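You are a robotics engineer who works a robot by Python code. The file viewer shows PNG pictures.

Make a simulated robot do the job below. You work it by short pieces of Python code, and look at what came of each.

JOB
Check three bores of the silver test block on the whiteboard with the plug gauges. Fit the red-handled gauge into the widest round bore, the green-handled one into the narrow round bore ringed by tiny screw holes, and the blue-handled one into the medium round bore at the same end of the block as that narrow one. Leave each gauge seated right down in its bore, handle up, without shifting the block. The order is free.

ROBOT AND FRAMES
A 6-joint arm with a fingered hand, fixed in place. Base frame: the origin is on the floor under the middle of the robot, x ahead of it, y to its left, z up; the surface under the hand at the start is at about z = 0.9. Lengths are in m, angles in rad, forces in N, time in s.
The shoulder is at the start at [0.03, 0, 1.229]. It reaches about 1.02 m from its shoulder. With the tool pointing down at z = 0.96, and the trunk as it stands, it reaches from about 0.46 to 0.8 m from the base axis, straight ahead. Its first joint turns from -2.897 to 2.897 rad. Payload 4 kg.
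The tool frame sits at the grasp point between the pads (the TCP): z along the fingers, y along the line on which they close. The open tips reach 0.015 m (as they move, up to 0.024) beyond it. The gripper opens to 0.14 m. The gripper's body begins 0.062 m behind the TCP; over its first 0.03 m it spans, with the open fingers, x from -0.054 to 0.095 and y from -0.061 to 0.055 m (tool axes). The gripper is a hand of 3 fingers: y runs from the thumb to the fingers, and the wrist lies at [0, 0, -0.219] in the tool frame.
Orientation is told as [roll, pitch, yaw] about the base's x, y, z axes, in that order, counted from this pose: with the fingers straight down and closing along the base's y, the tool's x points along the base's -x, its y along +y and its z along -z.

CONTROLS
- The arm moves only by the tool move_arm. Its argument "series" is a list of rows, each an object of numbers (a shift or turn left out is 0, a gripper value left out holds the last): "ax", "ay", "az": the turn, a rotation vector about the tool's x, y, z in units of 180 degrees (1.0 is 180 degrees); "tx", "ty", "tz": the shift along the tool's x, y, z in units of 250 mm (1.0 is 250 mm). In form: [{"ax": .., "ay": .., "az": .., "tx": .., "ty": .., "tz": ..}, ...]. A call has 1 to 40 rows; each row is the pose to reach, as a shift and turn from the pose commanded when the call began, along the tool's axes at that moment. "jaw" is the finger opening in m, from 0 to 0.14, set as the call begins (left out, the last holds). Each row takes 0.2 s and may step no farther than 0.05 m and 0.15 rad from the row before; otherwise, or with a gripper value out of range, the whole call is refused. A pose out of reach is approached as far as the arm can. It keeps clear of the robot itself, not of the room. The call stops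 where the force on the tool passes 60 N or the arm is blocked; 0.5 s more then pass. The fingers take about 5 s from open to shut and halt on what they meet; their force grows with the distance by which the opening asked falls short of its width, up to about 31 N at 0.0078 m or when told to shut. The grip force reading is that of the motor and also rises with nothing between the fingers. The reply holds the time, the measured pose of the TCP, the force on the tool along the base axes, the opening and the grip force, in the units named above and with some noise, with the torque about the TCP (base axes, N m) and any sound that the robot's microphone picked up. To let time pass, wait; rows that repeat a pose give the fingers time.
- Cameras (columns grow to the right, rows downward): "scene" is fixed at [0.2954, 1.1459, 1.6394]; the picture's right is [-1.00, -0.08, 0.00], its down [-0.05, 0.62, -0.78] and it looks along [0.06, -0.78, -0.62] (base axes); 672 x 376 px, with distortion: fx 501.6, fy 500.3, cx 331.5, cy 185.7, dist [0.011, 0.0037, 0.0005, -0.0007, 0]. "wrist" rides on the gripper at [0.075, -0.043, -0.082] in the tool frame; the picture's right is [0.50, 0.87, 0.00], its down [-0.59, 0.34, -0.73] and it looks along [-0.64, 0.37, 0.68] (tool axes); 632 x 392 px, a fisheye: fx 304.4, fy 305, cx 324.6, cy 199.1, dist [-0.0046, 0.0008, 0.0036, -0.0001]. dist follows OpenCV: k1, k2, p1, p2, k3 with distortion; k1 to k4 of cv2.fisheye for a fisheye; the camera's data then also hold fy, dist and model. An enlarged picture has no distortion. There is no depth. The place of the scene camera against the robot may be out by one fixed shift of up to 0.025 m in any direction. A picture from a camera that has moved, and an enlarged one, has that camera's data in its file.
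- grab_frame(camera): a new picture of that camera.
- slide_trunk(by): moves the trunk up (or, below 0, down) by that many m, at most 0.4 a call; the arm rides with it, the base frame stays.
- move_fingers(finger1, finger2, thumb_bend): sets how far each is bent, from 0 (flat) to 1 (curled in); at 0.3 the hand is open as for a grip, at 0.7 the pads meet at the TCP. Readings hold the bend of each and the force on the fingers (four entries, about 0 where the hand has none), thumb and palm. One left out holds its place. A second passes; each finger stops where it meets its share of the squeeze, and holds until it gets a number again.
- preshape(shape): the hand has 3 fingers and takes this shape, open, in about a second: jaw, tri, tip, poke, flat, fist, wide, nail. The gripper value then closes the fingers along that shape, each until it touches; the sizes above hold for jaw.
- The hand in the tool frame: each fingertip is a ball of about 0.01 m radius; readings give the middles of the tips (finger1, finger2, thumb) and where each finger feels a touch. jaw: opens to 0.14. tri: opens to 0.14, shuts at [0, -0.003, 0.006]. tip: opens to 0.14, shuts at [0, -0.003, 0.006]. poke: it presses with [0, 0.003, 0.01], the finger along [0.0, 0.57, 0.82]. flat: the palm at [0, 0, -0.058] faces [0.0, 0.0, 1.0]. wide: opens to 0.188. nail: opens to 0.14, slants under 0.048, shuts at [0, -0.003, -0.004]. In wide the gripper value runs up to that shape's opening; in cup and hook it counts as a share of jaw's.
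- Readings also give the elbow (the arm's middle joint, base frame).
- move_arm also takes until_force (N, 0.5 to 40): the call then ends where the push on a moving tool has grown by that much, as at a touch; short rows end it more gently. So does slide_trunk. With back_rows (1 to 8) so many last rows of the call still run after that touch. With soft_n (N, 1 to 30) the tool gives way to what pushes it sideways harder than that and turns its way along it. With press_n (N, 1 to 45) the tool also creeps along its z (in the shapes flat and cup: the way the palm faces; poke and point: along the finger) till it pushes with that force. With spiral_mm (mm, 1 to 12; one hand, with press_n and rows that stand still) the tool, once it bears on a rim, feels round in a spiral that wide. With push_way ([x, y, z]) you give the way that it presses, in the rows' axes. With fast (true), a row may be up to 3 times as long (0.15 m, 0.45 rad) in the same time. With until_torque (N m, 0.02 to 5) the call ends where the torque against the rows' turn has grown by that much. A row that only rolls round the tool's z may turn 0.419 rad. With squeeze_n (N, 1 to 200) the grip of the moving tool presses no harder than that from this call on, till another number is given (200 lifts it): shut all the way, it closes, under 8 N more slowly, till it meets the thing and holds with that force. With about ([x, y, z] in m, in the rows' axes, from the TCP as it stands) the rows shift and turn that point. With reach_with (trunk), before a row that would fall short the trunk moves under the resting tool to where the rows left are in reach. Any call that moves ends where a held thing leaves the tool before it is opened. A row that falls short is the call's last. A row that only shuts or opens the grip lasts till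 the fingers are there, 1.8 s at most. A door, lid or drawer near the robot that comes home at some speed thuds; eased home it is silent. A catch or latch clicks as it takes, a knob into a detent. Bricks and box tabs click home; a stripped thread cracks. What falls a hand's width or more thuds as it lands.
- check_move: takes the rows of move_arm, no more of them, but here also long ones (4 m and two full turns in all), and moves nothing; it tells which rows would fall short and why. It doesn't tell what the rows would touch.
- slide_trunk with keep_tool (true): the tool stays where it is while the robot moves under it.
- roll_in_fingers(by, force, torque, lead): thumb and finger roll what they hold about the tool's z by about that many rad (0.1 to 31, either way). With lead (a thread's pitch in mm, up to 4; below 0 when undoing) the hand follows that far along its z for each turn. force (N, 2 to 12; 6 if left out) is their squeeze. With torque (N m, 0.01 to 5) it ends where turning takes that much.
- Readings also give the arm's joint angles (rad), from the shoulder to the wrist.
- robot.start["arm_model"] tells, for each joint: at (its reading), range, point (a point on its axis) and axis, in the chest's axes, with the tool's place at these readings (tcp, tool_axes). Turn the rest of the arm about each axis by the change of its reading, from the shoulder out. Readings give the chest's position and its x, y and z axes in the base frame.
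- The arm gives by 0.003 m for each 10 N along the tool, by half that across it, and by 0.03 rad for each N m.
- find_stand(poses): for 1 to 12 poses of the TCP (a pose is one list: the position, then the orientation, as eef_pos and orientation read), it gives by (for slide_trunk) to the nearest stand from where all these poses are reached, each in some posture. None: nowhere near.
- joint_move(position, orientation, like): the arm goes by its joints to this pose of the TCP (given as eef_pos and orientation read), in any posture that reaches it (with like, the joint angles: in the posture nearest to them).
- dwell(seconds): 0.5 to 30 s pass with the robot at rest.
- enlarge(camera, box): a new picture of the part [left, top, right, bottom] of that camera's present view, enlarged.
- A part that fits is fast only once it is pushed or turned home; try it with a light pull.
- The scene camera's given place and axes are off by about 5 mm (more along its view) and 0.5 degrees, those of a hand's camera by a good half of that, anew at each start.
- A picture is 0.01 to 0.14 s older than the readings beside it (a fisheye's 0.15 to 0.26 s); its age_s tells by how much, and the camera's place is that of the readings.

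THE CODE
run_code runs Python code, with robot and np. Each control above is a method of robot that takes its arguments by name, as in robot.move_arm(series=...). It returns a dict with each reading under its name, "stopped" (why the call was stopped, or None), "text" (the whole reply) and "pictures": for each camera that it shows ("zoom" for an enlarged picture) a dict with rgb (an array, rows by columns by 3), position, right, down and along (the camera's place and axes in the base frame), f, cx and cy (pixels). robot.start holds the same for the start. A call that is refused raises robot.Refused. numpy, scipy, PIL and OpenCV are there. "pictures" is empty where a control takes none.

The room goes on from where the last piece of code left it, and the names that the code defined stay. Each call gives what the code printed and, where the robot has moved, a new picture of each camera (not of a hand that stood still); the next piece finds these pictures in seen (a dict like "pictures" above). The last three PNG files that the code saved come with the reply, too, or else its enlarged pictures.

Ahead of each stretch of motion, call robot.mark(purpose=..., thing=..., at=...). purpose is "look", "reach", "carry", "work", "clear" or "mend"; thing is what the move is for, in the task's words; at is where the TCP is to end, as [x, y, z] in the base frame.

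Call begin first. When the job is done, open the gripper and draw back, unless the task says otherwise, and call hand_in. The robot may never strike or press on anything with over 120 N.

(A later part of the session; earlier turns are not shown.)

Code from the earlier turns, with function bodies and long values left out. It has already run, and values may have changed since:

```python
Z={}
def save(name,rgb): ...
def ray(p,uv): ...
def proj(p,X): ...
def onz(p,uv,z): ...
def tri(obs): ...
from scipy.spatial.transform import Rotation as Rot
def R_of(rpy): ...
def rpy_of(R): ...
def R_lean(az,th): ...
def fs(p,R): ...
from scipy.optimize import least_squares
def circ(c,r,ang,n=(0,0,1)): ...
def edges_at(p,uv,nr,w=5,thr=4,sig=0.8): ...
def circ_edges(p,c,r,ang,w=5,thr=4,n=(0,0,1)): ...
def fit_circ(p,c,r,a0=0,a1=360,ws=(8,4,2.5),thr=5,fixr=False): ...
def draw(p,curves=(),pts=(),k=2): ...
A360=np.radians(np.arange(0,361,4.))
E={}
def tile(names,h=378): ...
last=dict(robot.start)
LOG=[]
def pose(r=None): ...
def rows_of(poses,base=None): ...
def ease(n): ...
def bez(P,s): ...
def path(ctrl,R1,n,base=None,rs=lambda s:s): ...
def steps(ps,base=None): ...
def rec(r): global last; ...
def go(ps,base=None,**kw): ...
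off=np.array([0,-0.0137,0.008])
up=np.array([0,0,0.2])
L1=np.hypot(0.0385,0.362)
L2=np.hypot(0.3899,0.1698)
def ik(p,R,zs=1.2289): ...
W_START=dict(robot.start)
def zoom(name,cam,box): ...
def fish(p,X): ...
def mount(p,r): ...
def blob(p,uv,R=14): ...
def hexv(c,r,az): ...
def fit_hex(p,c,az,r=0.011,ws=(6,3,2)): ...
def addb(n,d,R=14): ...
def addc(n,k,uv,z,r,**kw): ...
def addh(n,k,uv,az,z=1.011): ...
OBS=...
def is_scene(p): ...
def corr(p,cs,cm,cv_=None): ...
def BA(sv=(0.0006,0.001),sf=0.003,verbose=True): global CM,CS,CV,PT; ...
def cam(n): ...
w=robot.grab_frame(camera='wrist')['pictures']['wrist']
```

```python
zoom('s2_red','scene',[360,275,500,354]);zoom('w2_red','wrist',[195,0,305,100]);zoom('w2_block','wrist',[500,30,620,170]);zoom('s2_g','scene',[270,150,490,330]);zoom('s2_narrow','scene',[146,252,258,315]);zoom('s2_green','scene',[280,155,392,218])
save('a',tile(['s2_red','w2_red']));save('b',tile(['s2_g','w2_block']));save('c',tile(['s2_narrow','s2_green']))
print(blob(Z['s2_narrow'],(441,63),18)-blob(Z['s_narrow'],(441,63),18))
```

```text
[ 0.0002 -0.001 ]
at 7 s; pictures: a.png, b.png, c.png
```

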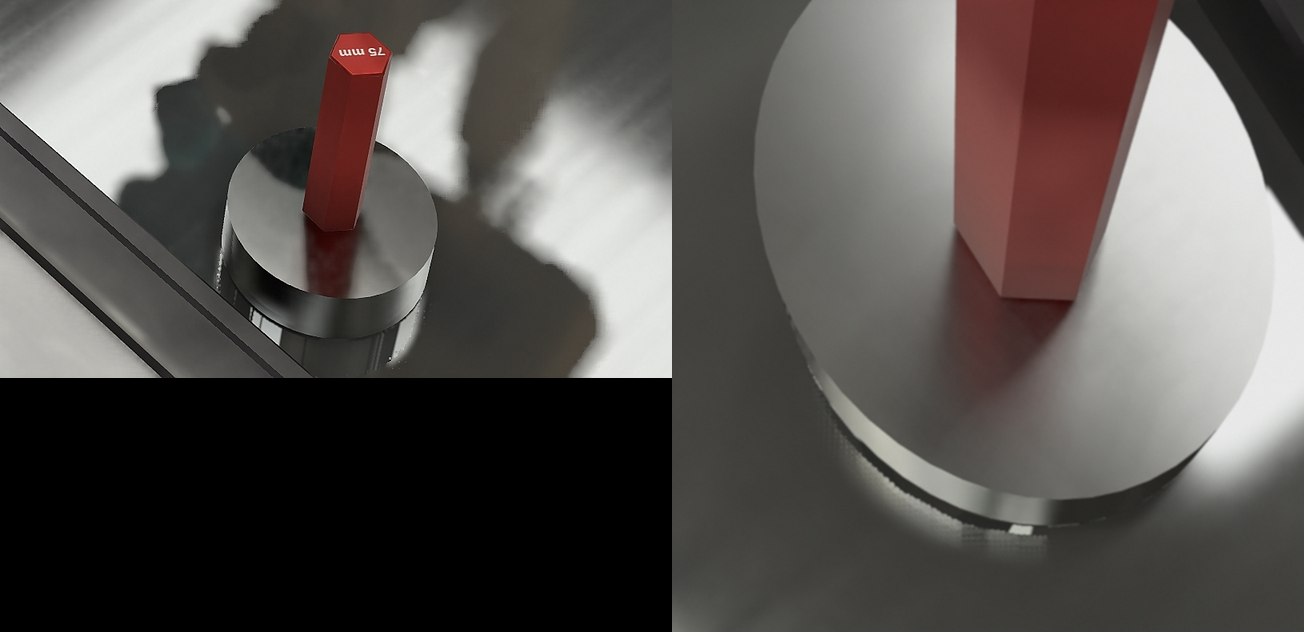

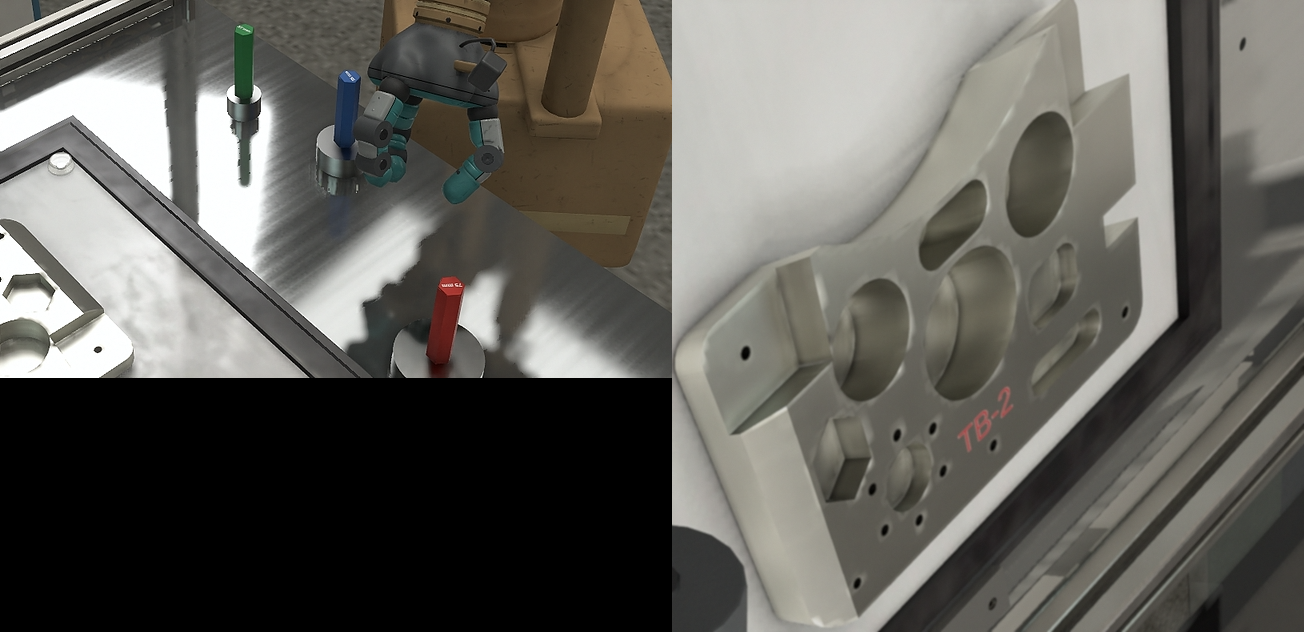

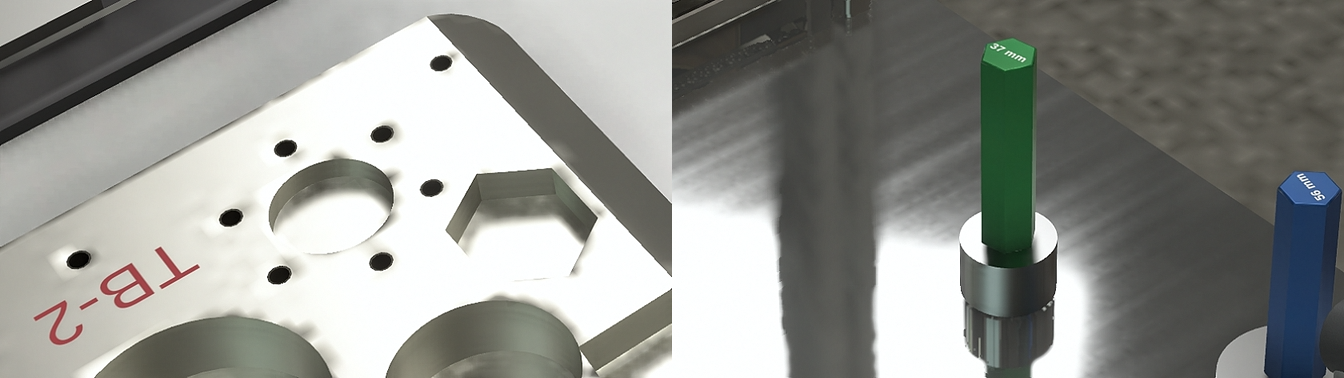

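```python
addb('w2_block',dict(h1=(185,583),h2=(74,353),h3=(321,445),h4=(453,312),r1=(213,529),r2=(247,520),r3=(271,470),r4=(261,428),r5=(225,436),r6=(200,489)),9)
addc('s2_red','red2_d',(332,213),0.926,0.0372,ws=(10,5,3))
addh('s2_red','red2_t',(360,54),10)
c=onz(Z['w2_red'],proj(cam('w2_red'),onz(cam('s2_red'),OBS[-2][2],0.9304)),0.926)
addc('w2_red','red2_d',proj(Z['w2_red'],c),0.926,0.0375,ws=(16,8,3),thr=3)
BA()
print(onz(cam('s2_red'),OBS[-2][2],PT['red_t'][2]))
```

```text
s2_red red2_d [0.1714 0.6006 0.926 ] 0.07451 0.056 131
s2_red red2_t [0.1717 0.6006 1.011 ] 0.01028 9.0
w2_red red2_d [0.1625 0.606  0.926 ] 0.07382 0.033 127
code16:66: RuntimeWarning: invalid value encountered in sqrt
  CS,CM,CV,PT=un(s_.x);sd=un(np.sqrt(np.diag(np.linalg.inv(s_.jac.T@s_.jac))))
cost 19.083012249588606 
CS [ 0.0056  0.01   -0.0168  0.0057  0.0019  0.0058 -0.0014] [0.0029 0.0036 0.0048 0.001  0.0027 0.0017 0.0029] 
CM [ 0.0003 -0.0027 -0.0033 -0.0031  0.0023 -0.0011 -0.0003] [0.0008 0.0018 0.0036 0.0012 0.0014 0.0025 0.0017]
0 [ 0.0001  0.0009 -0.0006 -0.0001  0.0011 -0.0006]
1 [-0.0002  0.     -0.0001 -0.0033  0.0004  0.0034]
2 [ 0.     -0.0001  0.0001  0.0002 -0.0007 -0.001 ]
blue_d [0.2387 0.351  0.9234] [0.0014 0.0012 0.004 ]
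blue_t [0.2386 0.351  1.009 ] [0.0014 0.0012 0.0038]
corner [0.5277 0.3213 0.917 ] [0.002  0.0014 0.004 ]
green_d [0.3469 0.2798 0.9234] [0.0015 0.0012 0.004 ]
green_t [0.3469 0.2798 1.0089] [0.0015 0.0012 0.0038]
med [0.5091 0.6422 0.9417] [0.0018 0.0016 0.0039]
narrow [0.5702 0.5825 0.9416] [0.002  0.0015 0.0039]
red2_d [0.1626 0.6105 0.9231] [0.0015 0.0016 0.004 ]
red2_t [0.3152 1.2838 1.778 ] [nan nan nan]
red_d [0.1892 0.5617 0.9235] [0.0015 0.0014 0.004 ]
red_t [0.1892 0.5616 1.0089] [0.0015 0.0014 0.0038]
spot [0.0265 0.661  0.8983] [0.0018 0.0019 0.004 ]
wide [0.5851 0.6633 0.9417] [0.0021 0.0018 0.0039]
[]
[0.1625 0.6107 1.0089]
at 7 s; pictures: none, as the robot has not moved
```

```python
OBS[:]=[o for o in OBS if o[1]!='red2_t']
BA(sv=(0.0006,0.0015))
MNT=np.array([0.075,-0.0433,-0.082])
_r=np.array([0.5,0.8660254,0]);_a=np.array([-0.6359,0.3671,0.6789]);_a/=np.linalg.norm(_a);MR=np.stack([_r,np.cross(_a,_r),_a],1)
def tcp_of(p):
    A=np.stack([p['right'],p['down'],p['along']],1);U,_,Vt=np.linalg.svd(A@MR.T);R=U@Vt
    return p['position']-R@MNT,R
zoom('w2_tips','wrist',[190,100,450,280]);zoom('s2_hand','scene',[365,185,491,256])
t,R=tcp_of(Z['w2_tips']);print(t,rpy_of(R))
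tips=[t+R@np.array(q) for q in last['fingertips']]
def sil(p,c,r): return circ(c,r,A360,c-p['position'])
for f,n in (('a','w2_tips'),('b','s2_hand')):
    p=cam(n);save(f,draw(p,[sil(p,c,0.01) for c in tips]))
G=np.array([0.163,0.610,0.968])
for az in (69.5,129.5):
    for th in (35,38,42,46,50):
        R_=R_lean(az,th);q=G-R_@off
        print(az,th,ik(q+up,R_)[:5],robot.check_move(series=rows_of([(q-0.05*R_[:,2],R_),(q,R_),(q+[-0.006,0.006,0],R_)]))['text'].split('\n')[0][:110])
```

```text
cost 61.34637045955022 
CS [ 0.0018  0.0016 -0.0029 -0.0008  0.0024  0.0016 -0.0027] [0.0034 0.0038 0.0079 0.0016 0.003  0.0021 0.0033] 
CM [ 0.0026  0.0011  0.001  -0.0004  0.001  -0.0023  0.001 ] [0.0016 0.0021 0.0028 0.0015 0.0017 0.0029 0.002 ]
0 [ 0.0014 -0.0023 -0.0009 -0.0008  0.0011 -0.0007]
1 [ 0.0019 -0.0004 -0.0001 -0.0022 -0.0001  0.003 ]
2 [ 0.0016  0.0001  0.0026 -0.0002 -0.001  -0.0011]
blue_d [0.2431 0.3502 0.926 ] [0.0016 0.0016 0.005 ]
blue_t [0.243  0.3502 1.011 ] [0.0016 0.0016 0.0044]
corner [0.5296 0.3203 0.917 ] [0.0033 0.002  0.0052]
green_d [0.3504 0.2799 0.9256] [0.002 0.002 0.005]
green_t [0.3504 0.28   1.0107] [0.002  0.002  0.0044]
med [0.5102 0.6374 0.9432] [0.0031 0.0027 0.0049]
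narrow [0.5708 0.5787 0.9431] [0.0036 0.0024 0.0049]
red2_d [0.1674 0.6055 0.9264] [0.0019 0.0024 0.005 ]
red_d [0.194  0.5576 0.9264] [0.0017 0.0021 0.005 ]
red_t [0.1941 0.5574 1.011 ] [0.0017 0.0021 0.0044]
spot [0.0334 0.6554 0.9029] [0.0028 0.0029 0.0052]
wide [0.5855 0.6584 0.9431] [0.0038 0.003  0.0049]
[('w_block2', 'h4', array([1. , 2.3])), ('s_spot', 'spot', array([-3.2, -0.2])), ('w_spot', 'spot', array([2.8, 0.6])), ('w_corner', 'corner', array([-0.5, -2.6])), ('s_green', 'green_d', array([-0.2, -2.6])), ('s_green', 'green_t', array([ 0.6, -2.3]))]
[0.1915 0.5055 1.0326] [-0.0004  0.6647 -1.903 ]
69.5 35 [-1.3685  0.3582  1.7582 -0.1188  0.8477] would fall short: row 1, 2, 3 (row 1: the arm would meet the robot's body; short by 0.036 m and 0.035 rad; the
69.5 38 [-1.3716  0.3458  1.7942 -0.1396  0.7734] would fall short: row 1, 2, 3 (row 1: the arm would meet the robot's body; short by 0.032 m and 0.017 rad; the
69.5 42 [-1.3757  0.333   1.8399 -0.1745  0.6738] would fall short: row 1, 2, 3 (row 1: the arm would meet the robot's body; short by 0.023 m and 0.017 rad; the
69.5 46 [-1.3797  0.3245  1.8828 -0.2216  0.5738] would fall short: row 1, 2, 3 (row 1: the arm would meet the robot's body; short by 0.013 m and 0.035 rad; the
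69.5 50 [-1.3836  0.3206  1.9225 -0.2888  0.4741] would fall short: row 1, 2, 3 (row 1: the arm would meet the robot's body; short by 0.004 m and 0.017 rad; the
129.5 35 [-1.1611  0.532   1.5116  0.5653  1.2659] would fall short: row 1, 2, 3 (row 1: the arm would meet the robot's body; short by 0.028 m and 0.314 rad; ano
129.5 38 [-1.1459  0.5303  1.5328  0.6239  1.2404] would fall short: row 1, 2, 3 (row 1: the arm would meet the robot's body; short by 0.027 m and 0.314 rad; ano
129.5 42 [-1.1263  0.5308  1.5591  0.7047  1.2107] would fall short: row 1, 2, 3 (row 1: the arm would meet the robot's body; short by 0.028 m and 0.332 rad; ano
129.5 46 [-1.1076  0.5346  1.5833  0.7883  1.1862] would fall short: row 1, 2, 3 (row 1: the arm would meet the robot's body; short by 0.028 m and 0.349 rad; ano
129.5 50 [-1.0899  0.5416  1.6052  0.8741  1.1675] would fall short: row 1, 2, 3 (row 1: the arm would meet the robot's body; short by 0.029 m and 0.367 rad; ano
at 7 s; pictures: scene, wrist, a.png, b.png
```

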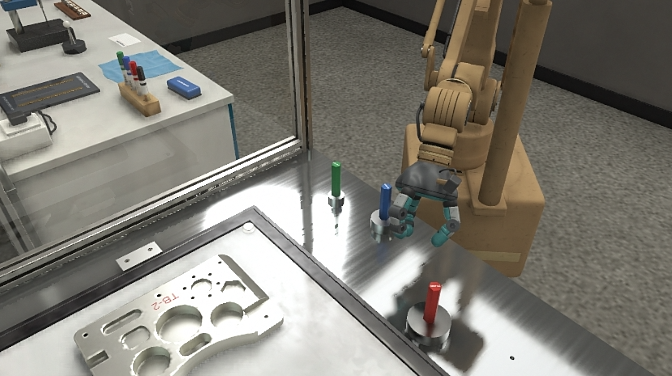

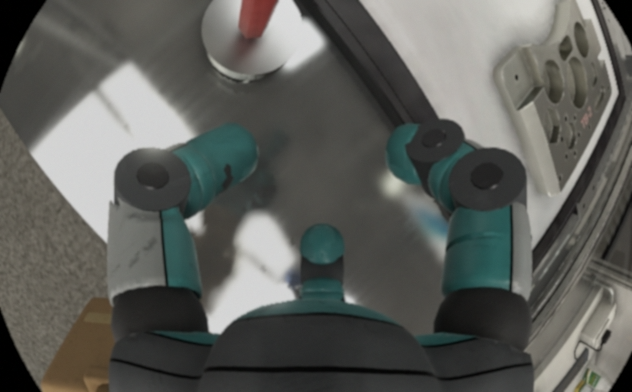

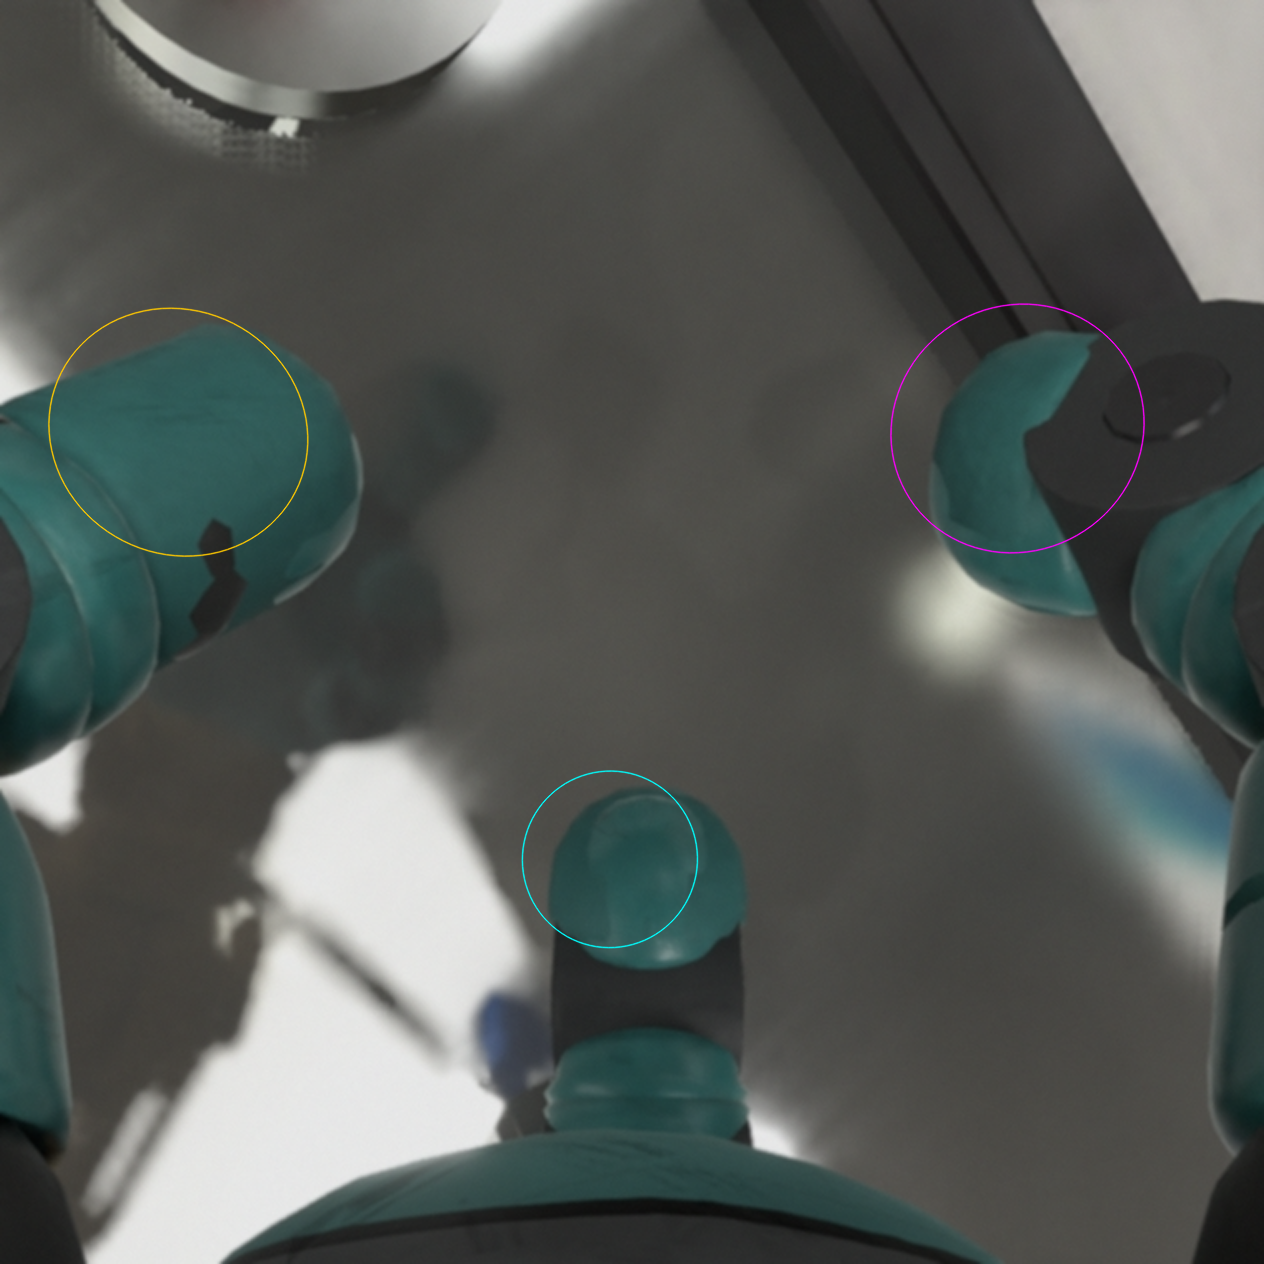

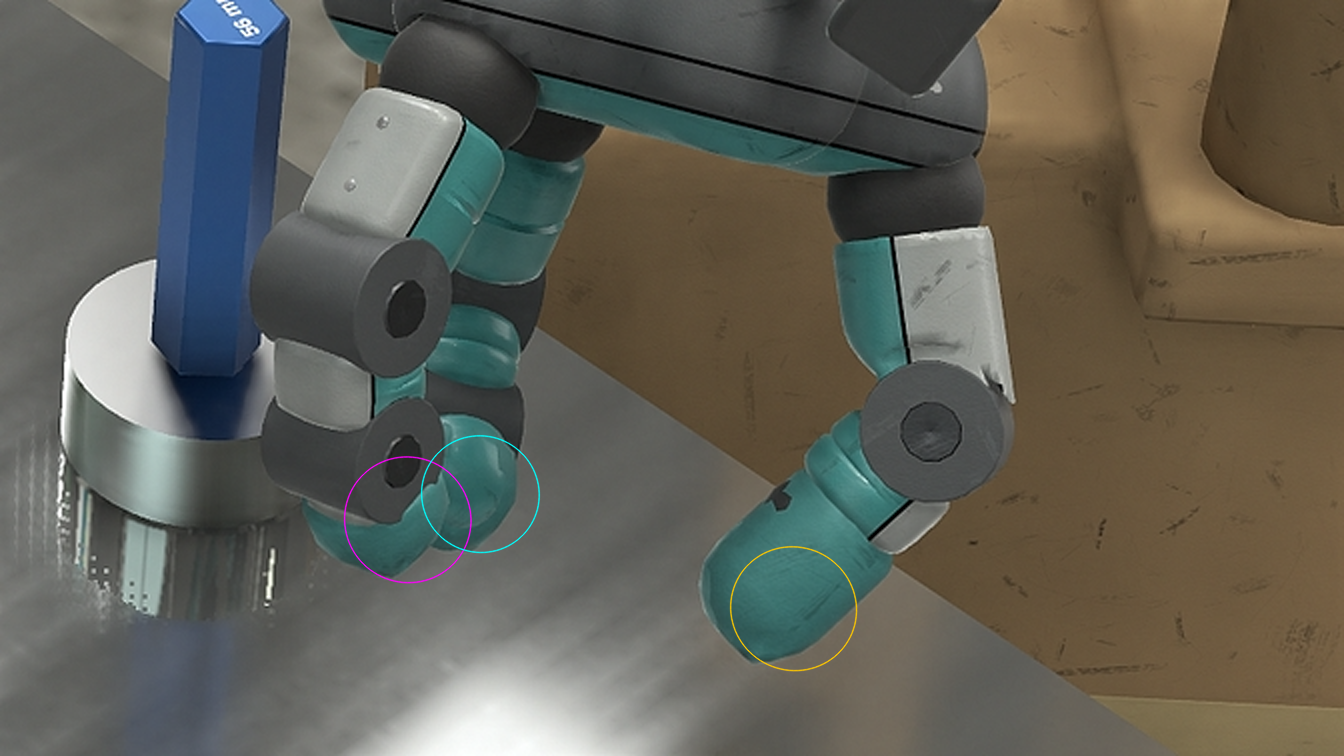

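```python
FIX=[]  # (picture, known base point function, uv, sigma)
def BA(sv=(0.0006,0.0015),sf=0.003,verbose=True):
    global CS,CM,CV,PT
    names=sorted({o[1] for o in OBS});views=sorted({Z[o[0]]['state'] for o in OBS if not is_scene(Z[o[0]])})
    X0=[tri([(Z[o[0]],o[2]) for o in OBS if o[1]==k])[0] for k in names]
    def un(x):
        return x[:7],x[7:14],{v:x[14+6*i:20+6*i] for i,v in enumerate(views)},dict(zip(names,x[14+6*len(views):].reshape(-1,3)))
    def f(x):
        cs,cm,cv_,P=un(x);cam={n:corr(Z[n],cs,cm,cv_.get(Z[n]['state'])) for n in {o[0] for o in OBS}}
        r=[(proj(cam[n],P[k])-uv)/s for n,k,uv,s in OBS]
        r+=[(proj(corr(Z[n],cs,cm),X)-uv)/s for n,X,uv,s in FIX]
        r+=[cs[:3]/0.012,cs[3:6]/0.008,[cs[6]/sf],cm[:3]/0.003,cm[3:6]/0.005,[cm[6]/sf]]
        for v in cv_.values(): r+=[v[:3]/sv[0],v[3:]/sv[1]]
        for grp in (['h1','h3','h4','r1','r2','r3','r4','r5','r6','wide','med','narrow'],['red_d','red2_d','blue_d','green_d'],['red_t','blue_t','green_t']):
            z=np.array([P[k][2] for k in grp]);r.append((z-z.mean())/0.0002)
        for k in ('red','blue','green'): r.append((P[k+'_t']-P[k+'_d'])[:2]/0.0001)
        return np.concatenate(r)
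    x=np.r_[np.zeros(14+6*len(views)),np.ravel(X0)]
    for it in range(6):
        r0=f(x);J=np.stack([(f(x+1e-7*e)-r0)/1e-7 for e in np.eye(len(x))],1)
        wt=np.ones(len(r0)) if it<2 else 1/np.sqrt(1+(r0/2.5)**2)
        J=J*wt[:,None];x=x-np.linalg.lstsq(J,r0*wt,rcond=None)[0]
    r0=f(x);CS,CM,CV,PT=un(x);sd=un(np.sqrt(np.diag(np.linalg.inv(J.T@J))))
    print('cost',r0@r0/2,'\nCS',CS,sd[0],'\nCM',CM,sd[1]);[print(v,c) for v,c in CV.items()]
    if verbose:
        for k in names:
            if k[0] not in 'hr' or k[:3]=='red': print(k,PT[k],sd[3][k])
        e=r0[:2*len(OBS)].reshape(-1,2);print([(o[0],o[1],q.round(1)) for o,q in zip(OBS,e) if abs(q).max()>2],r0[2*len(OBS):][:2*len(FIX)])
BA()
save('a',np.vstack([draw(cam(n),[sil(cam(n),c,0.0105) for c in tips])[a:b,:1264] for n,a,b in (('w2_tips',250,1000),('s2_hand',330,720))]))
for az in (69.5,75,80,90,100):
    out=[]
    for th in (42,46,50,54,58,62):
        R_=R_lean(az,th);q=G-R_@np.array([0,-0.0137,0.005])
        tx=robot.check_move(series=rows_of([(q-0.04*R_[:,2],R_),(q,R_),(q+[-0.005,0.005,0],R_),(q+[-0.01,0.01,0],R_)]))['text'].split('\n')[0]
        out.append((th,tx.split('(')[0].replace('would fall short: row','').replace('every row is in reach','OK')))
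    print(az,out)
```

```text
cost 16.192877272167244 
CS [ 0.0049  0.0113 -0.0168  0.0058  0.0018  0.0057 -0.0014] [0.0029 0.0029 0.0045 0.001  0.0027 0.0018 0.0027] 
CM [ 0.0002 -0.0033 -0.0014 -0.0031  0.0023 -0.0011 -0.0008] [0.0008 0.0015 0.0028 0.0013 0.0016 0.0026 0.0017]
0 [ 0.0001  0.     -0.0005 -0.0001  0.0015 -0.0006]
1 [-0.0002  0.0001  0.0002 -0.004   0.0003  0.0034]
2 [ 0.0001 -0.0001  0.0003  0.0003 -0.0005 -0.0017]
blue_d [0.2394 0.3507 0.9215] [0.0011 0.0009 0.0032]
blue_t [0.2394 0.3507 1.0072] [0.0011 0.0009 0.0031]
corner [0.5289 0.321  0.9151] [0.0017 0.0012 0.0033]
green_d [0.3478 0.2794 0.9215] [0.0012 0.001  0.0032]
green_t [0.3478 0.2794 1.0071] [0.0012 0.001  0.0031]
med [0.5101 0.6423 0.9397] [0.0016 0.0015 0.0032]
narrow [0.5713 0.5825 0.9397] [0.0018 0.0014 0.0032]
red2_d [0.1632 0.6107 0.9214] [0.0013 0.0014 0.0032]
red_d [0.1898 0.5617 0.9215] [0.0012 0.0012 0.0032]
red_t [0.1898 0.5616 1.0071] [0.0012 0.0012 0.0031]
spot [0.0269 0.6611 0.8963] [0.0017 0.0017 0.0033]
wide [0.5862 0.6634 0.9397] [0.0019 0.0017 0.0032]
[] []
69.5 [(42, ' 1, 2, 3, 4 '), (46, ' 1, 2, 3, 4 '), (50, ' 1, 2, 3, 4 '), (54, ' 1, 2, 3, 4 '), (58, ' 1, 2, 3, 4 '), (62, ' 2, 3, 4 ')]
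75 [(42, ' 1, 2, 3, 4 '), (46, ' 1, 2, 3, 4 '), (50, ' 1, 2, 3, 4 '), (54, ' 1, 2, 3, 4 '), (58, ' 1, 2, 3, 4 '), (62, ' 2, 3, 4 ')]
80 [(42, ' 1, 2, 3, 4 '), (46, ' 1, 2, 3, 4 '), (50, ' 2, 3, 4 '), (54, ' 2, 3, 4 '), (58, ' 2, 3, 4 '), (62, ' 2, 3, 4 ')]
90 [(42, ' 2, 3, 4 '), (46, ' 2, 3, 4 '), (50, ' 2, 3, 4 '), (54, ' 2, 3, 4 '), (58, ' 2, 3, 4 '), (62, ' 1, 2, 3, 4 ')]
100 [(42, ' 2, 3, 4 '), (46, ' 2, 3, 4 '), (50, ' 1, 2, 3, 4 '), (54, ' 1, 2, 3, 4 '), (58, ' 1, 2, 3, 4 '), (62, ' 1, 2, 3, 4 ')]
at 7 s; pictures: scene, wrist, a.png
```

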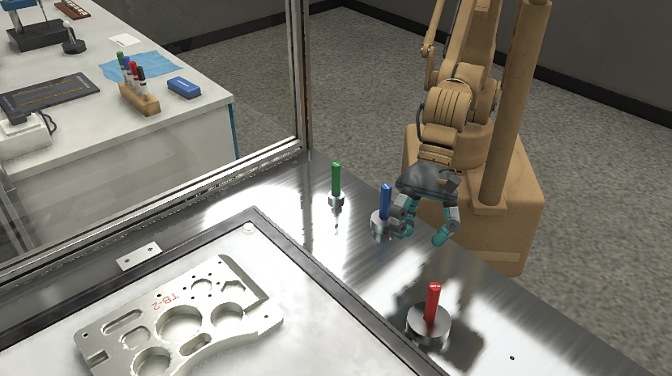

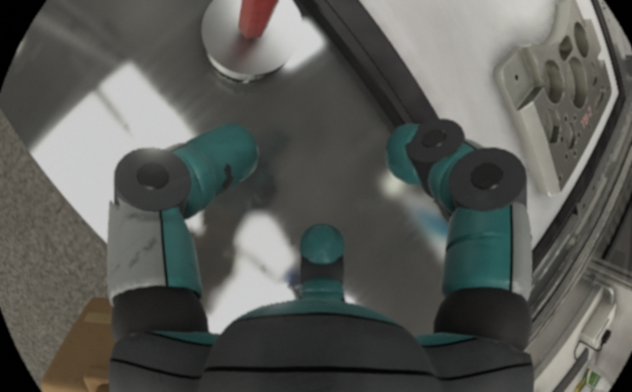

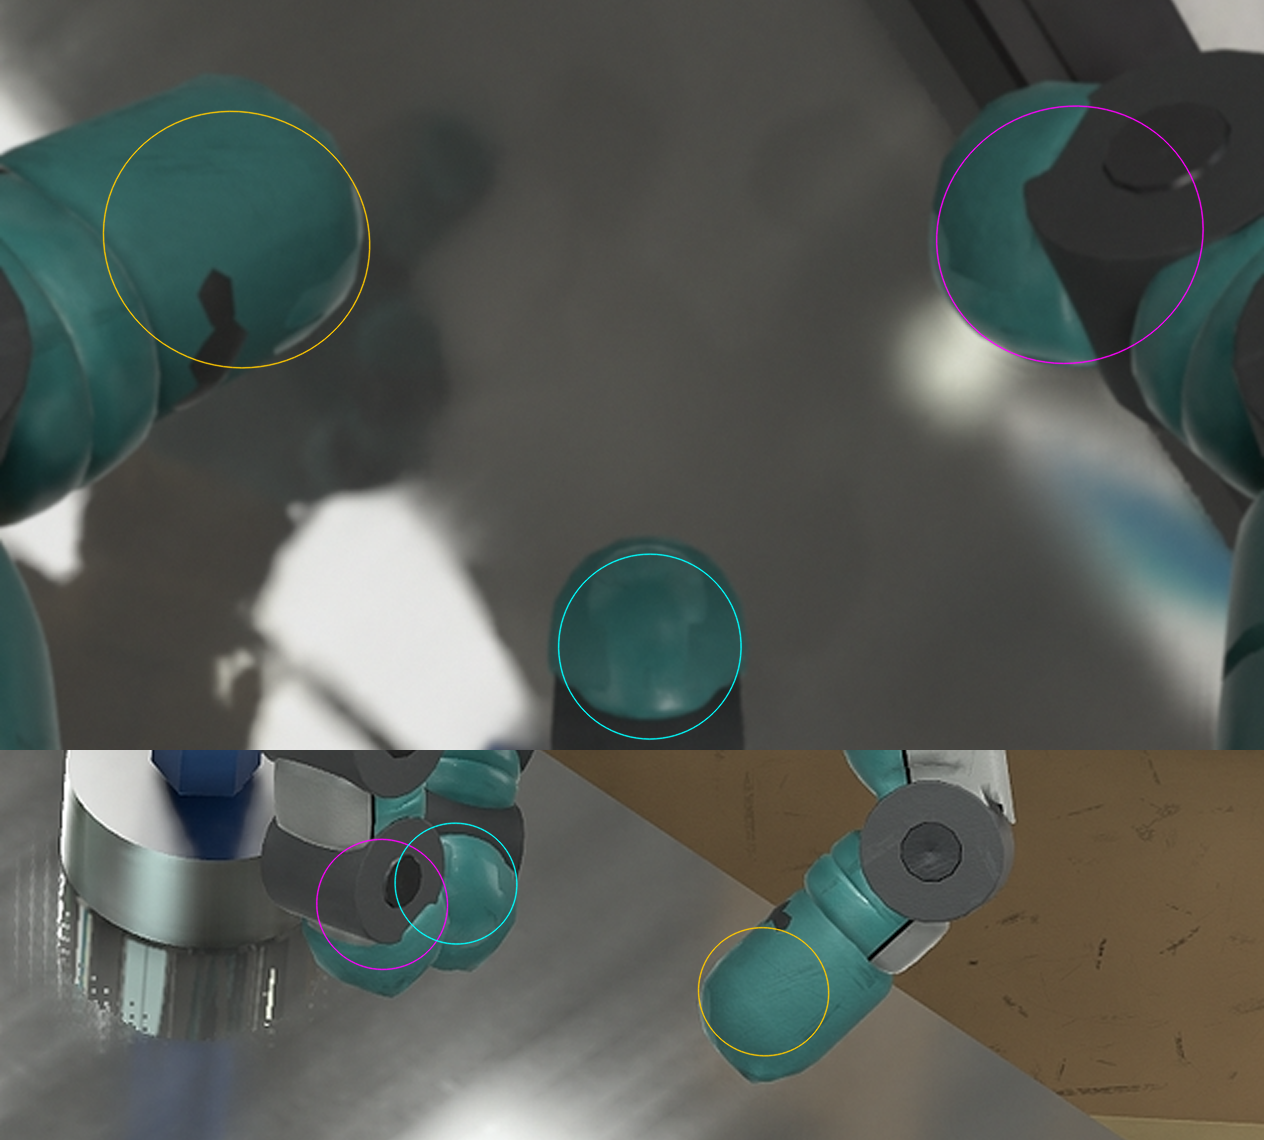

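```python
import time
ZS=1.029
def ik2(p,R): return ik(p,R,ZS)
def wrist_from(az,q2,zw):
    ez=L1*np.cos(q2);r=L1*np.sin(q2)+np.sqrt(L2**2-(zw-ez)**2);a=np.radians(az)
    return np.array([0.031+r*np.cos(a),r*np.sin(a),ZS+zw])
t0=time.time()
q2s=[0.15,0.25,0.32,0.4,0.48,0.56,0.65,0.75]
print('   ',q2s)
for az in (56,60,64,68,72,78):
    R_=R_lean(az,35)
    print(az,[fs(wrist_from(az,q2,0.12)+0.219*R_[:,2],R_) for q2 in q2s])
print(time.time()-t0)
G=np.array([0.163,0.610,0.968])
for az in (9.5,69.5,129.5):
    print(az,[(th,fs(G-R_lean(az,th)@off,R_lean(az,th))) for th in (30,35,40,45,50)])
```

```text
[0.15, 0.25, 0.32, 0.4, 0.48, 0.56, 0.65, 0.75]
56 [0.0, 0.0, 0.0, 0.0, 0.0, 0.0, 0.0, 0.1]
60 [0.0, 0.0, 0.0, 0.1, 0.0, 0.0, 0.0, 0.1]
64 [0.0, 0.0, 0.1, 0.1, 0.1, 0.0, 0.0, 0.1]
68 [0.0, 0.0, 0.1, 0.1, 0.1, 0.0, 0.0, 0.1]
72 [0.0, 0.0, 0.1, 0.1, 0.1, 0.0, 0.0, 0.1]
78 [0.0, 0.2, 0.1, 0.1, 0.1, 0.0, 0.0, 0.1]
5.551877021789551
9.5 [(30, None), (35, None), (40, None), (45, None), (50, None)]
69.5 [(30, 0.1), (35, 0.1), (40, 0.1), (45, 0.1), (50, 0.1)]
129.5 [(30, 0.0), (35, 0.0), (40, 0.0), (45, 0.0), (50, 0.0)]
at 7 s; pictures: scene, wrist
```

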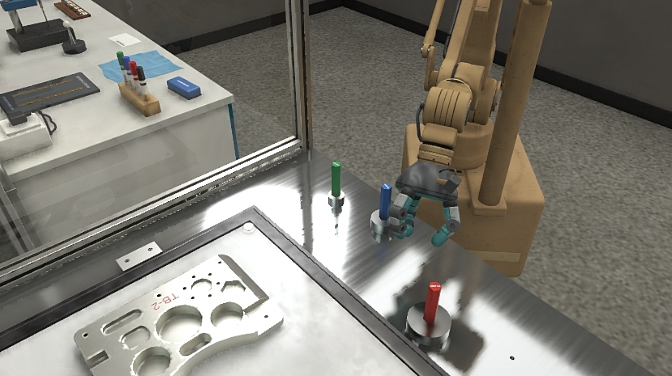

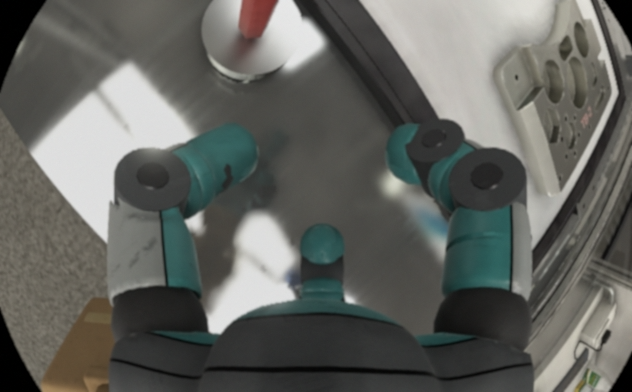

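```python
zoom('s2_mast','scene',[380,0,600,124]);zoom('s2_mastb','scene',[390,110,590,222])
save('a',np.vstack([Z['s2_mast']['rgb'],Z['s2_mastb']['rgb']]))
q2s=np.round(np.arange(0.45,1.0,0.035),3)
print('   ',q2s)
for az in (52,55,58,62,66,70):
    R_=R_lean(az,38)
    print(az,[fs(wrist_from(az,q2,0.15)+0.219*R_[:,2],R_) for q2 in q2s])
```

```text
[0.45  0.485 0.52  0.555 0.59  0.625 0.66  0.695 0.73  0.765 0.8   0.835 0.87  0.905 0.94  0.975]
52 [0.0, 0.0, 0.0, 0.0, 0.0, 0.0, 0.0, 0.1, 0.1, 0.1, 0.1, 0.1, 0.1, 0.1, 0.1, 0.1]
55 [0.0, 0.0, 0.0, 0.0, 0.0, 0.0, 0.0, 0.1, 0.1, 0.1, 0.1, 0.1, 0.1, 0.1, 0.1, 0.1]
58 [0.0, 0.0, 0.0, 0.0, 0.0, 0.0, 0.0, 0.1, 0.1, 0.1, 0.1, 0.1, 0.1, 0.1, 0.1, 0.1]
62 [0.1, 0.1, 0.0, 0.0, 0.0, 0.0, 0.0, 0.1, 0.1, 0.1, 0.1, 0.1, 0.1, 0.1, 0.1, 0.1]
66 [0.1, 0.1, 0.0, 0.0, 0.0, 0.0, 0.0, 0.1, 0.1, 0.1, 0.1, 0.1, 0.1, 0.1, 0.1, 0.1]
70 [0.1, 0.1, 0.1, 0.0, 0.0, 0.0, 0.0, 0.1, 0.1, 0.1, 0.1, 0.1, 0.1, 0.1, 0.1, 0.1]
at 7 s; pictures: scene, wrist, a.png
```

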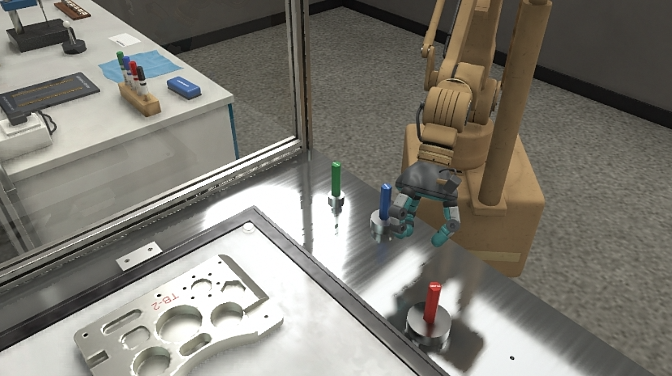

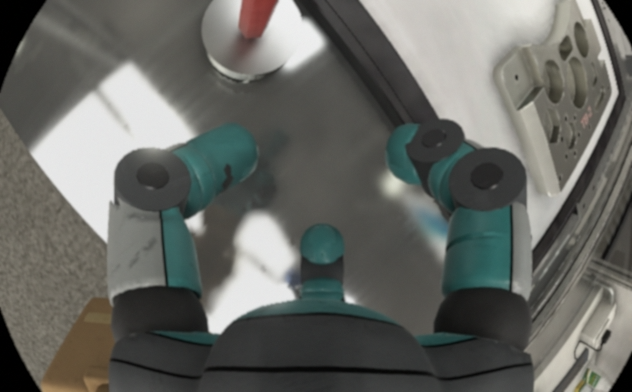

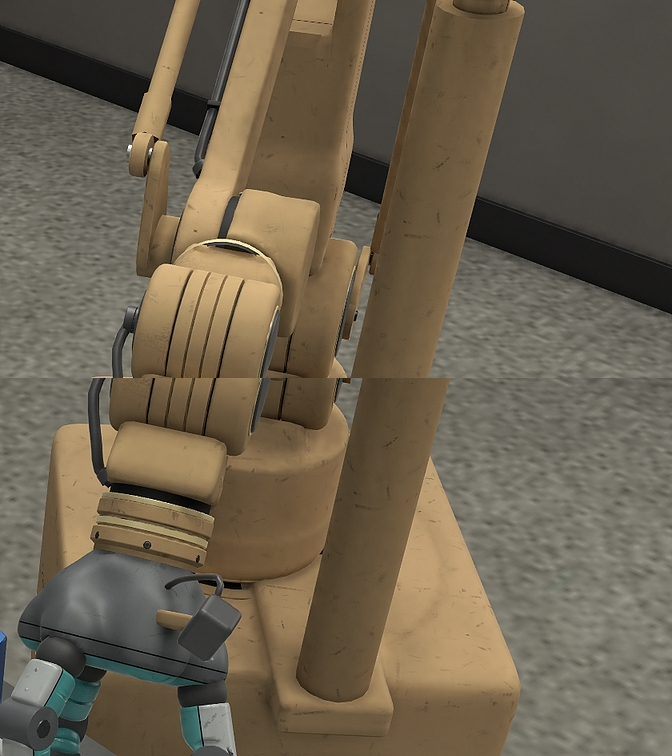

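```python
off=np.array([0,-0.0137,0.005])
def chk(seq,dz=0): return robot.check_move(series=rows_of([(np.array(p)+[0,0,dz],R) for p,R in seq]))['text'].split('\n')[0]
Rw=R_lean(50,38);pw=np.array([0.586,0.662,0.985])-Rw@off
print(chk([((0.35,0.45,1.06),Rw),(pw+[0,0,0.05],Rw),(pw,Rw)]),fs(pw,Rw),fs(pw+[0,0,0.05],Rw))
Rr=R_lean(129.5,38);pg=G-Rr@off;print(pg,ik2(pg,Rr))
for d in (0.04,0.08,0.12,0.16):
    o=np.array([np.cos(np.radians(129.5)),np.sin(np.radians(129.5)),0])
    q=pg-d*o+[0,0,0.03];print(d,q,ik2(q,Rr))
print(chk([((0.25,0.48,1.03),R_lean(110,38)),(pg-0.12*o+[0,0,0.02],Rr),(pg-0.04*o+[0,0,0.0],Rr),(pg,Rr),(pg+[0,0,0.015],Rr),(pg+[0,0,0.03],Rr),(pg+[0,0,0.045],Rr)]))
```

```text
every row is in reach 0.1 0.1
[0.1755 0.6163 0.9719] [-1.1488  0.5354  1.5317  0.6241  1.2354  0.5741  0.5623  0.1155]
0.04 [0.201  0.5855 1.0019] [-1.0831  0.4579  1.5656  0.6293  1.3092  0.5648  0.5458  0.1455]
0.08 [0.2264 0.5546 1.0019] [-1.0136  0.4231  1.6146  0.643   1.3391  0.5513  0.5317  0.1455]
0.12 [0.2519 0.5237 1.0019] [-0.9406  0.3951  1.6532  0.6535  1.3746  0.5403  0.5203  0.1455]
0.16 [0.2773 0.4929 1.0019] [-0.8649  0.3742  1.6816  0.6607  1.4149  0.5321  0.5119  0.1455]
would fall short: row 3, 4, 5, 6, 7 (row 3: the arm would meet the robot's body; short by 0.018 m and 0.0 rad; the last pose is in reach with the trunk moved by 0.05 m; with reach_with the robot looks for a place from which the rows are in reach)
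at 7 s; pictures: scene, wrist
```

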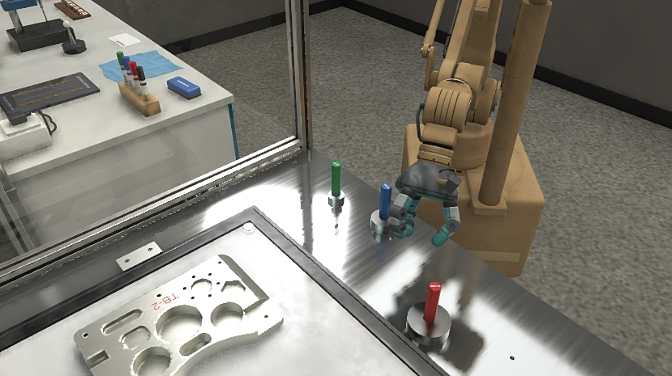

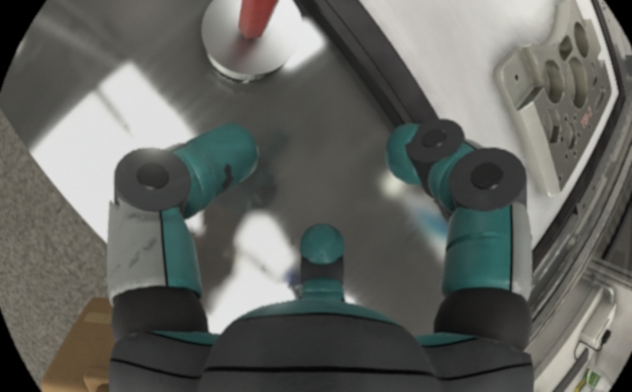

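```python
# tie the hand camera to the fingertips (finger2's tip, seen end-on)
FIX[:]=[('w2_tips',tips[1],np.array([647/2-0.25,(250+632)/2-0.25]),3.0)]
BA()
def dirv(az): return np.array([np.cos(np.radians(az)),np.sin(np.radians(az)),0])
def lean_path(ctrl,a0,a1,n,p0=None,rs=lambda s:s):
    p0=pose()[0] if p0 is None else p0;a0=np.array(a0,float);a1=np.array(a1,float)
    return [(bez([p0]+list(ctrl),s),R_lean(*(a0+(a1-a0)*np.clip(rs(s),0,1)))) for s in ease(n)]
off=np.array([0,-0.013,0.005])
G=np.r_[PT['red2_d'][:2],0.970];Rr=R_lean(130.5,38);pg=G-Rr@off
pp=pg-0.038*dirv(155)+[0,0,0.004]
base=tcp_of(Z['w2_tips'])
ps=lean_path([(0.24,0.50,1.035),(0.265,0.575,0.99),pp],(70.9,38),(130.5,38),16,base[0],lambda s:1-(1-s)**2)
print(pg,pp,steps(ps))
for p,R in ps[1::2]: print(p,ik2(p,R)[:5])
fin=lean_path([pg-0.012*dirv(130.5)+0.002*Rr[:,1],pg],(130.5,38),(130.5,38),3,pp)
lift=lean_path([pg+[0,0,0.012],pg+0.016*dirv(60)+[0,0,0.04]],(130.5,38),(130.5,38),3,pg)
Rw=R_lean(50,38);pw=np.r_[PT['wide'][:2],0.99]-Rw@off
car=lean_path([lift[-1][0]+[0.04,0.03,0.05],pw+[-0.1,0,0.06],pw+[0,0,0.04]],(130.5,38),(50,38),10,lift[-1][0])
allp=ps+fin+lift+car
for d in ([0,0,0],[0,0,0.008],[-0.004,-0.004,0],[0,-0.008,0]):
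    print(d,chk([(p+d,R) for p,R in allp])[:150])
```

```text
cost 16.49580835370681 
CS [ 0.0057  0.009  -0.0162  0.0058  0.0019  0.0057 -0.0014] [0.0025 0.0015 0.0043 0.001  0.0026 0.0018 0.0027] 
CM [ 0.0004 -0.0021 -0.0034 -0.0032  0.0023 -0.0011 -0.0008] [0.0006 0.0006 0.0016 0.0013 0.0015 0.0025 0.0016]
0 [ 0.0002 -0.0001 -0.0005 -0.0002  0.0015 -0.0007]
1 [-0.0002  0.0001  0.0001 -0.0038  0.0004  0.0034]
2 [ 0.     -0.0001  0.0004  0.0003 -0.0006 -0.0017]
blue_d [0.2388 0.3503 0.9243] [0.0008 0.0006 0.0016]
blue_t [0.2388 0.3502 1.0098] [0.0008 0.0006 0.0014]
corner [0.5278 0.3205 0.9178] [0.0013 0.001  0.0017]
green_d [0.347  0.2791 0.9242] [0.0009 0.0008 0.0016]
green_t [0.347  0.2791 1.0097] [0.0009 0.0008 0.0014]
med [0.509  0.6413 0.9424] [0.0012 0.0012 0.0016]
narrow [0.5702 0.5816 0.9424] [0.0013 0.0011 0.0016]
red2_d [0.1627 0.6098 0.9242] [0.001  0.001  0.0016]
red_d [0.1893 0.5609 0.9243] [0.0008 0.0008 0.0016]
red_t [0.1893 0.5608 1.0097] [0.0008 0.0008 0.0014]
spot [0.0267 0.6601 0.8991] [0.0013 0.0014 0.0017]
wide [0.5851 0.6624 0.9424] [0.0014 0.0013 0.0016]
[] [0.2853 0.2678]
[0.1746 0.6159 0.9739] [0.2091 0.5998 0.9779] (np.float64(0.013461003177951235), 0.11967884702147247)
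[0.1999 0.5054 1.0325] [-1.2118  0.0496  1.9909  0.1176  0.8706]
[0.2142 0.5092 1.03  ] [-1.1182  0.0988  1.9448  0.3367  0.9362]
[0.2294 0.5212 1.0227] [-1.0396  0.2016  1.8466  0.5092  1.0636]
[0.2394 0.5413 1.0107] [-1.0055  0.3287  1.7191  0.596   1.1944]
[0.2399 0.5642 0.9974] [-1.01    0.4376  1.6062  0.629   1.2813]
[0.2311 0.5832 0.9867] [-1.0347  0.5035  1.5398  0.6385  1.3139]
[0.2182 0.5949 0.9804] [-1.0626  0.5288  1.519   0.6391  1.3099]
[0.2091 0.5998 0.9779] [-1.0808  0.533   1.5195  0.6375  1.2976]
[0, 0, 0] would fall short: row 23, 24, 25, 26 (row 23: the arm would meet the robot's body; short by 0.004 m and 0.017 rad; another posture of the arm reaches 
[0, 0, 0.008] would fall short: row 21, 22, 23, 24, 25, 26, 27 (row 21: the arm would meet the robot's body; short by 0.008 m and 0.0 rad; another posture of the ar
[-0.004, -0.004, 0] would fall short: row 21, 22, 23, 24, 25, 26, 27, 28 (row 21: the arm would meet the robot's body; short by 0.01 m and 0.0 rad; another posture of the
[0, -0.008, 0] would fall short: row 21, 22, 23, 24, 25, 26, 27, 28 (row 21: the arm would meet the robot's body; short by 0.016 m and 0.0 rad; another posture of th
at 7 s; pictures: scene, wrist
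```

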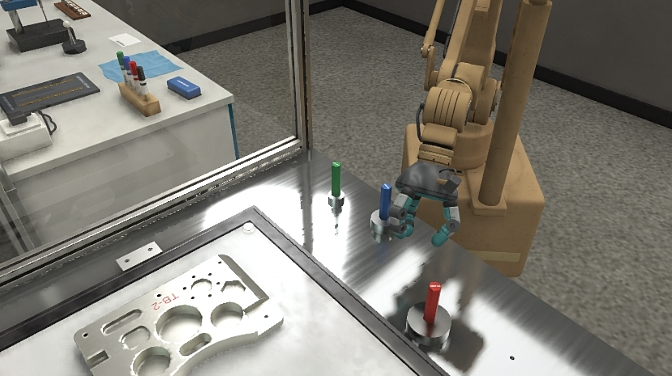

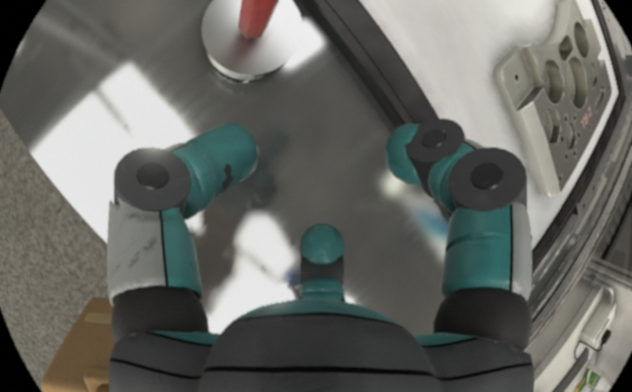

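```python
robot.mark(purpose='reach',thing='red-handled gauge',at=[float(v) for v in pg])
base=((base[0]+np.array(LOG[0]['eef_pos'])-up+np.array(LOG[1]['eef_pos'])+tcp_of(Z['w1_red'])[0]-up)/4,R_lean(70.9,38))
r=go(ps,base=base);CMD=ps[-1]
w=robot.grab_frame(camera='wrist')['pictures']['wrist']
t,R=tcp_of(w);print(t,rpy_of(R),pp,rpy_of(Rr))
print({k:fish(w,v).round() for k,v in PT.items()})
```

```text
clock: 10.9
eef_pos: [0.2084, 0.6006, 0.9771]
orientation: [-0.005, 0.661, -0.866]
force: [0.0, -0.2, 0.0]
wrist_torque: [0.01, 0.01, 0.01]
width: 0.0585
grasp_force: 0.0
shape: jaw
bend: [0.54, 0.54, 0.53]
finger forces: [0.0, 0.0, 0.0, 0.1, 0.0, 0.1]
fingertips: [[0.0343, 0.0198, 0.0052], [-0.0346, 0.0197, 0.0046], [-0.0003, -0.039, 0.0053]]
joint angles: [-1.08, 0.543, 0.0, 2.175, 0.627, 1.349, 0.3]
elbow: [0.1173, 0.1652, 1.3392]
joints allow a turn about the tool's z of: [2.618, -3.316]
trunk travel left (down, up): [-0.028, 0.562]
chest position: [0.0002, -0.0002, 1.0289]
chest axes: [[1.0, 0.0, 0.0], [0.0, 1.0, -0.0003], [0.0, 0.0003, 1.0]]
[0.208  0.5998 0.978 ] [-0.0038  0.66   -0.8653] [0.2091 0.5998 0.9779] [ 0.      0.6632 -0.8639]
{'blue_d': array([ 42., 369.]), 'blue_t': array([ -3., 453.]), 'corner': array([222., 504.]), 'green_d': array([ 88., 456.]), 'green_t': array([ 73., 529.]), 'h1': array([375., 472.]), 'h2': array([431., 379.]), 'h3': array([445., 453.]), 'h4': array([494., 435.]), 'med': array([457., 406.]), 'narrow': array([422., 451.]), 'r1': array([400., 462.]), 'r2': array([410., 464.]), 'r3': array([430., 454.]), 'r4': array([441., 441.]), 'r5': array([433., 437.]), 'r6': array([411., 449.]), 'red2_d': array([276.,  94.]), 'red_d': array([217., 179.]), 'red_t': array([207., 229.]), 'spot': array([261., -89.]), 'wide': array([475., 418.])}
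at 11 s; pictures: scene, wrist
```

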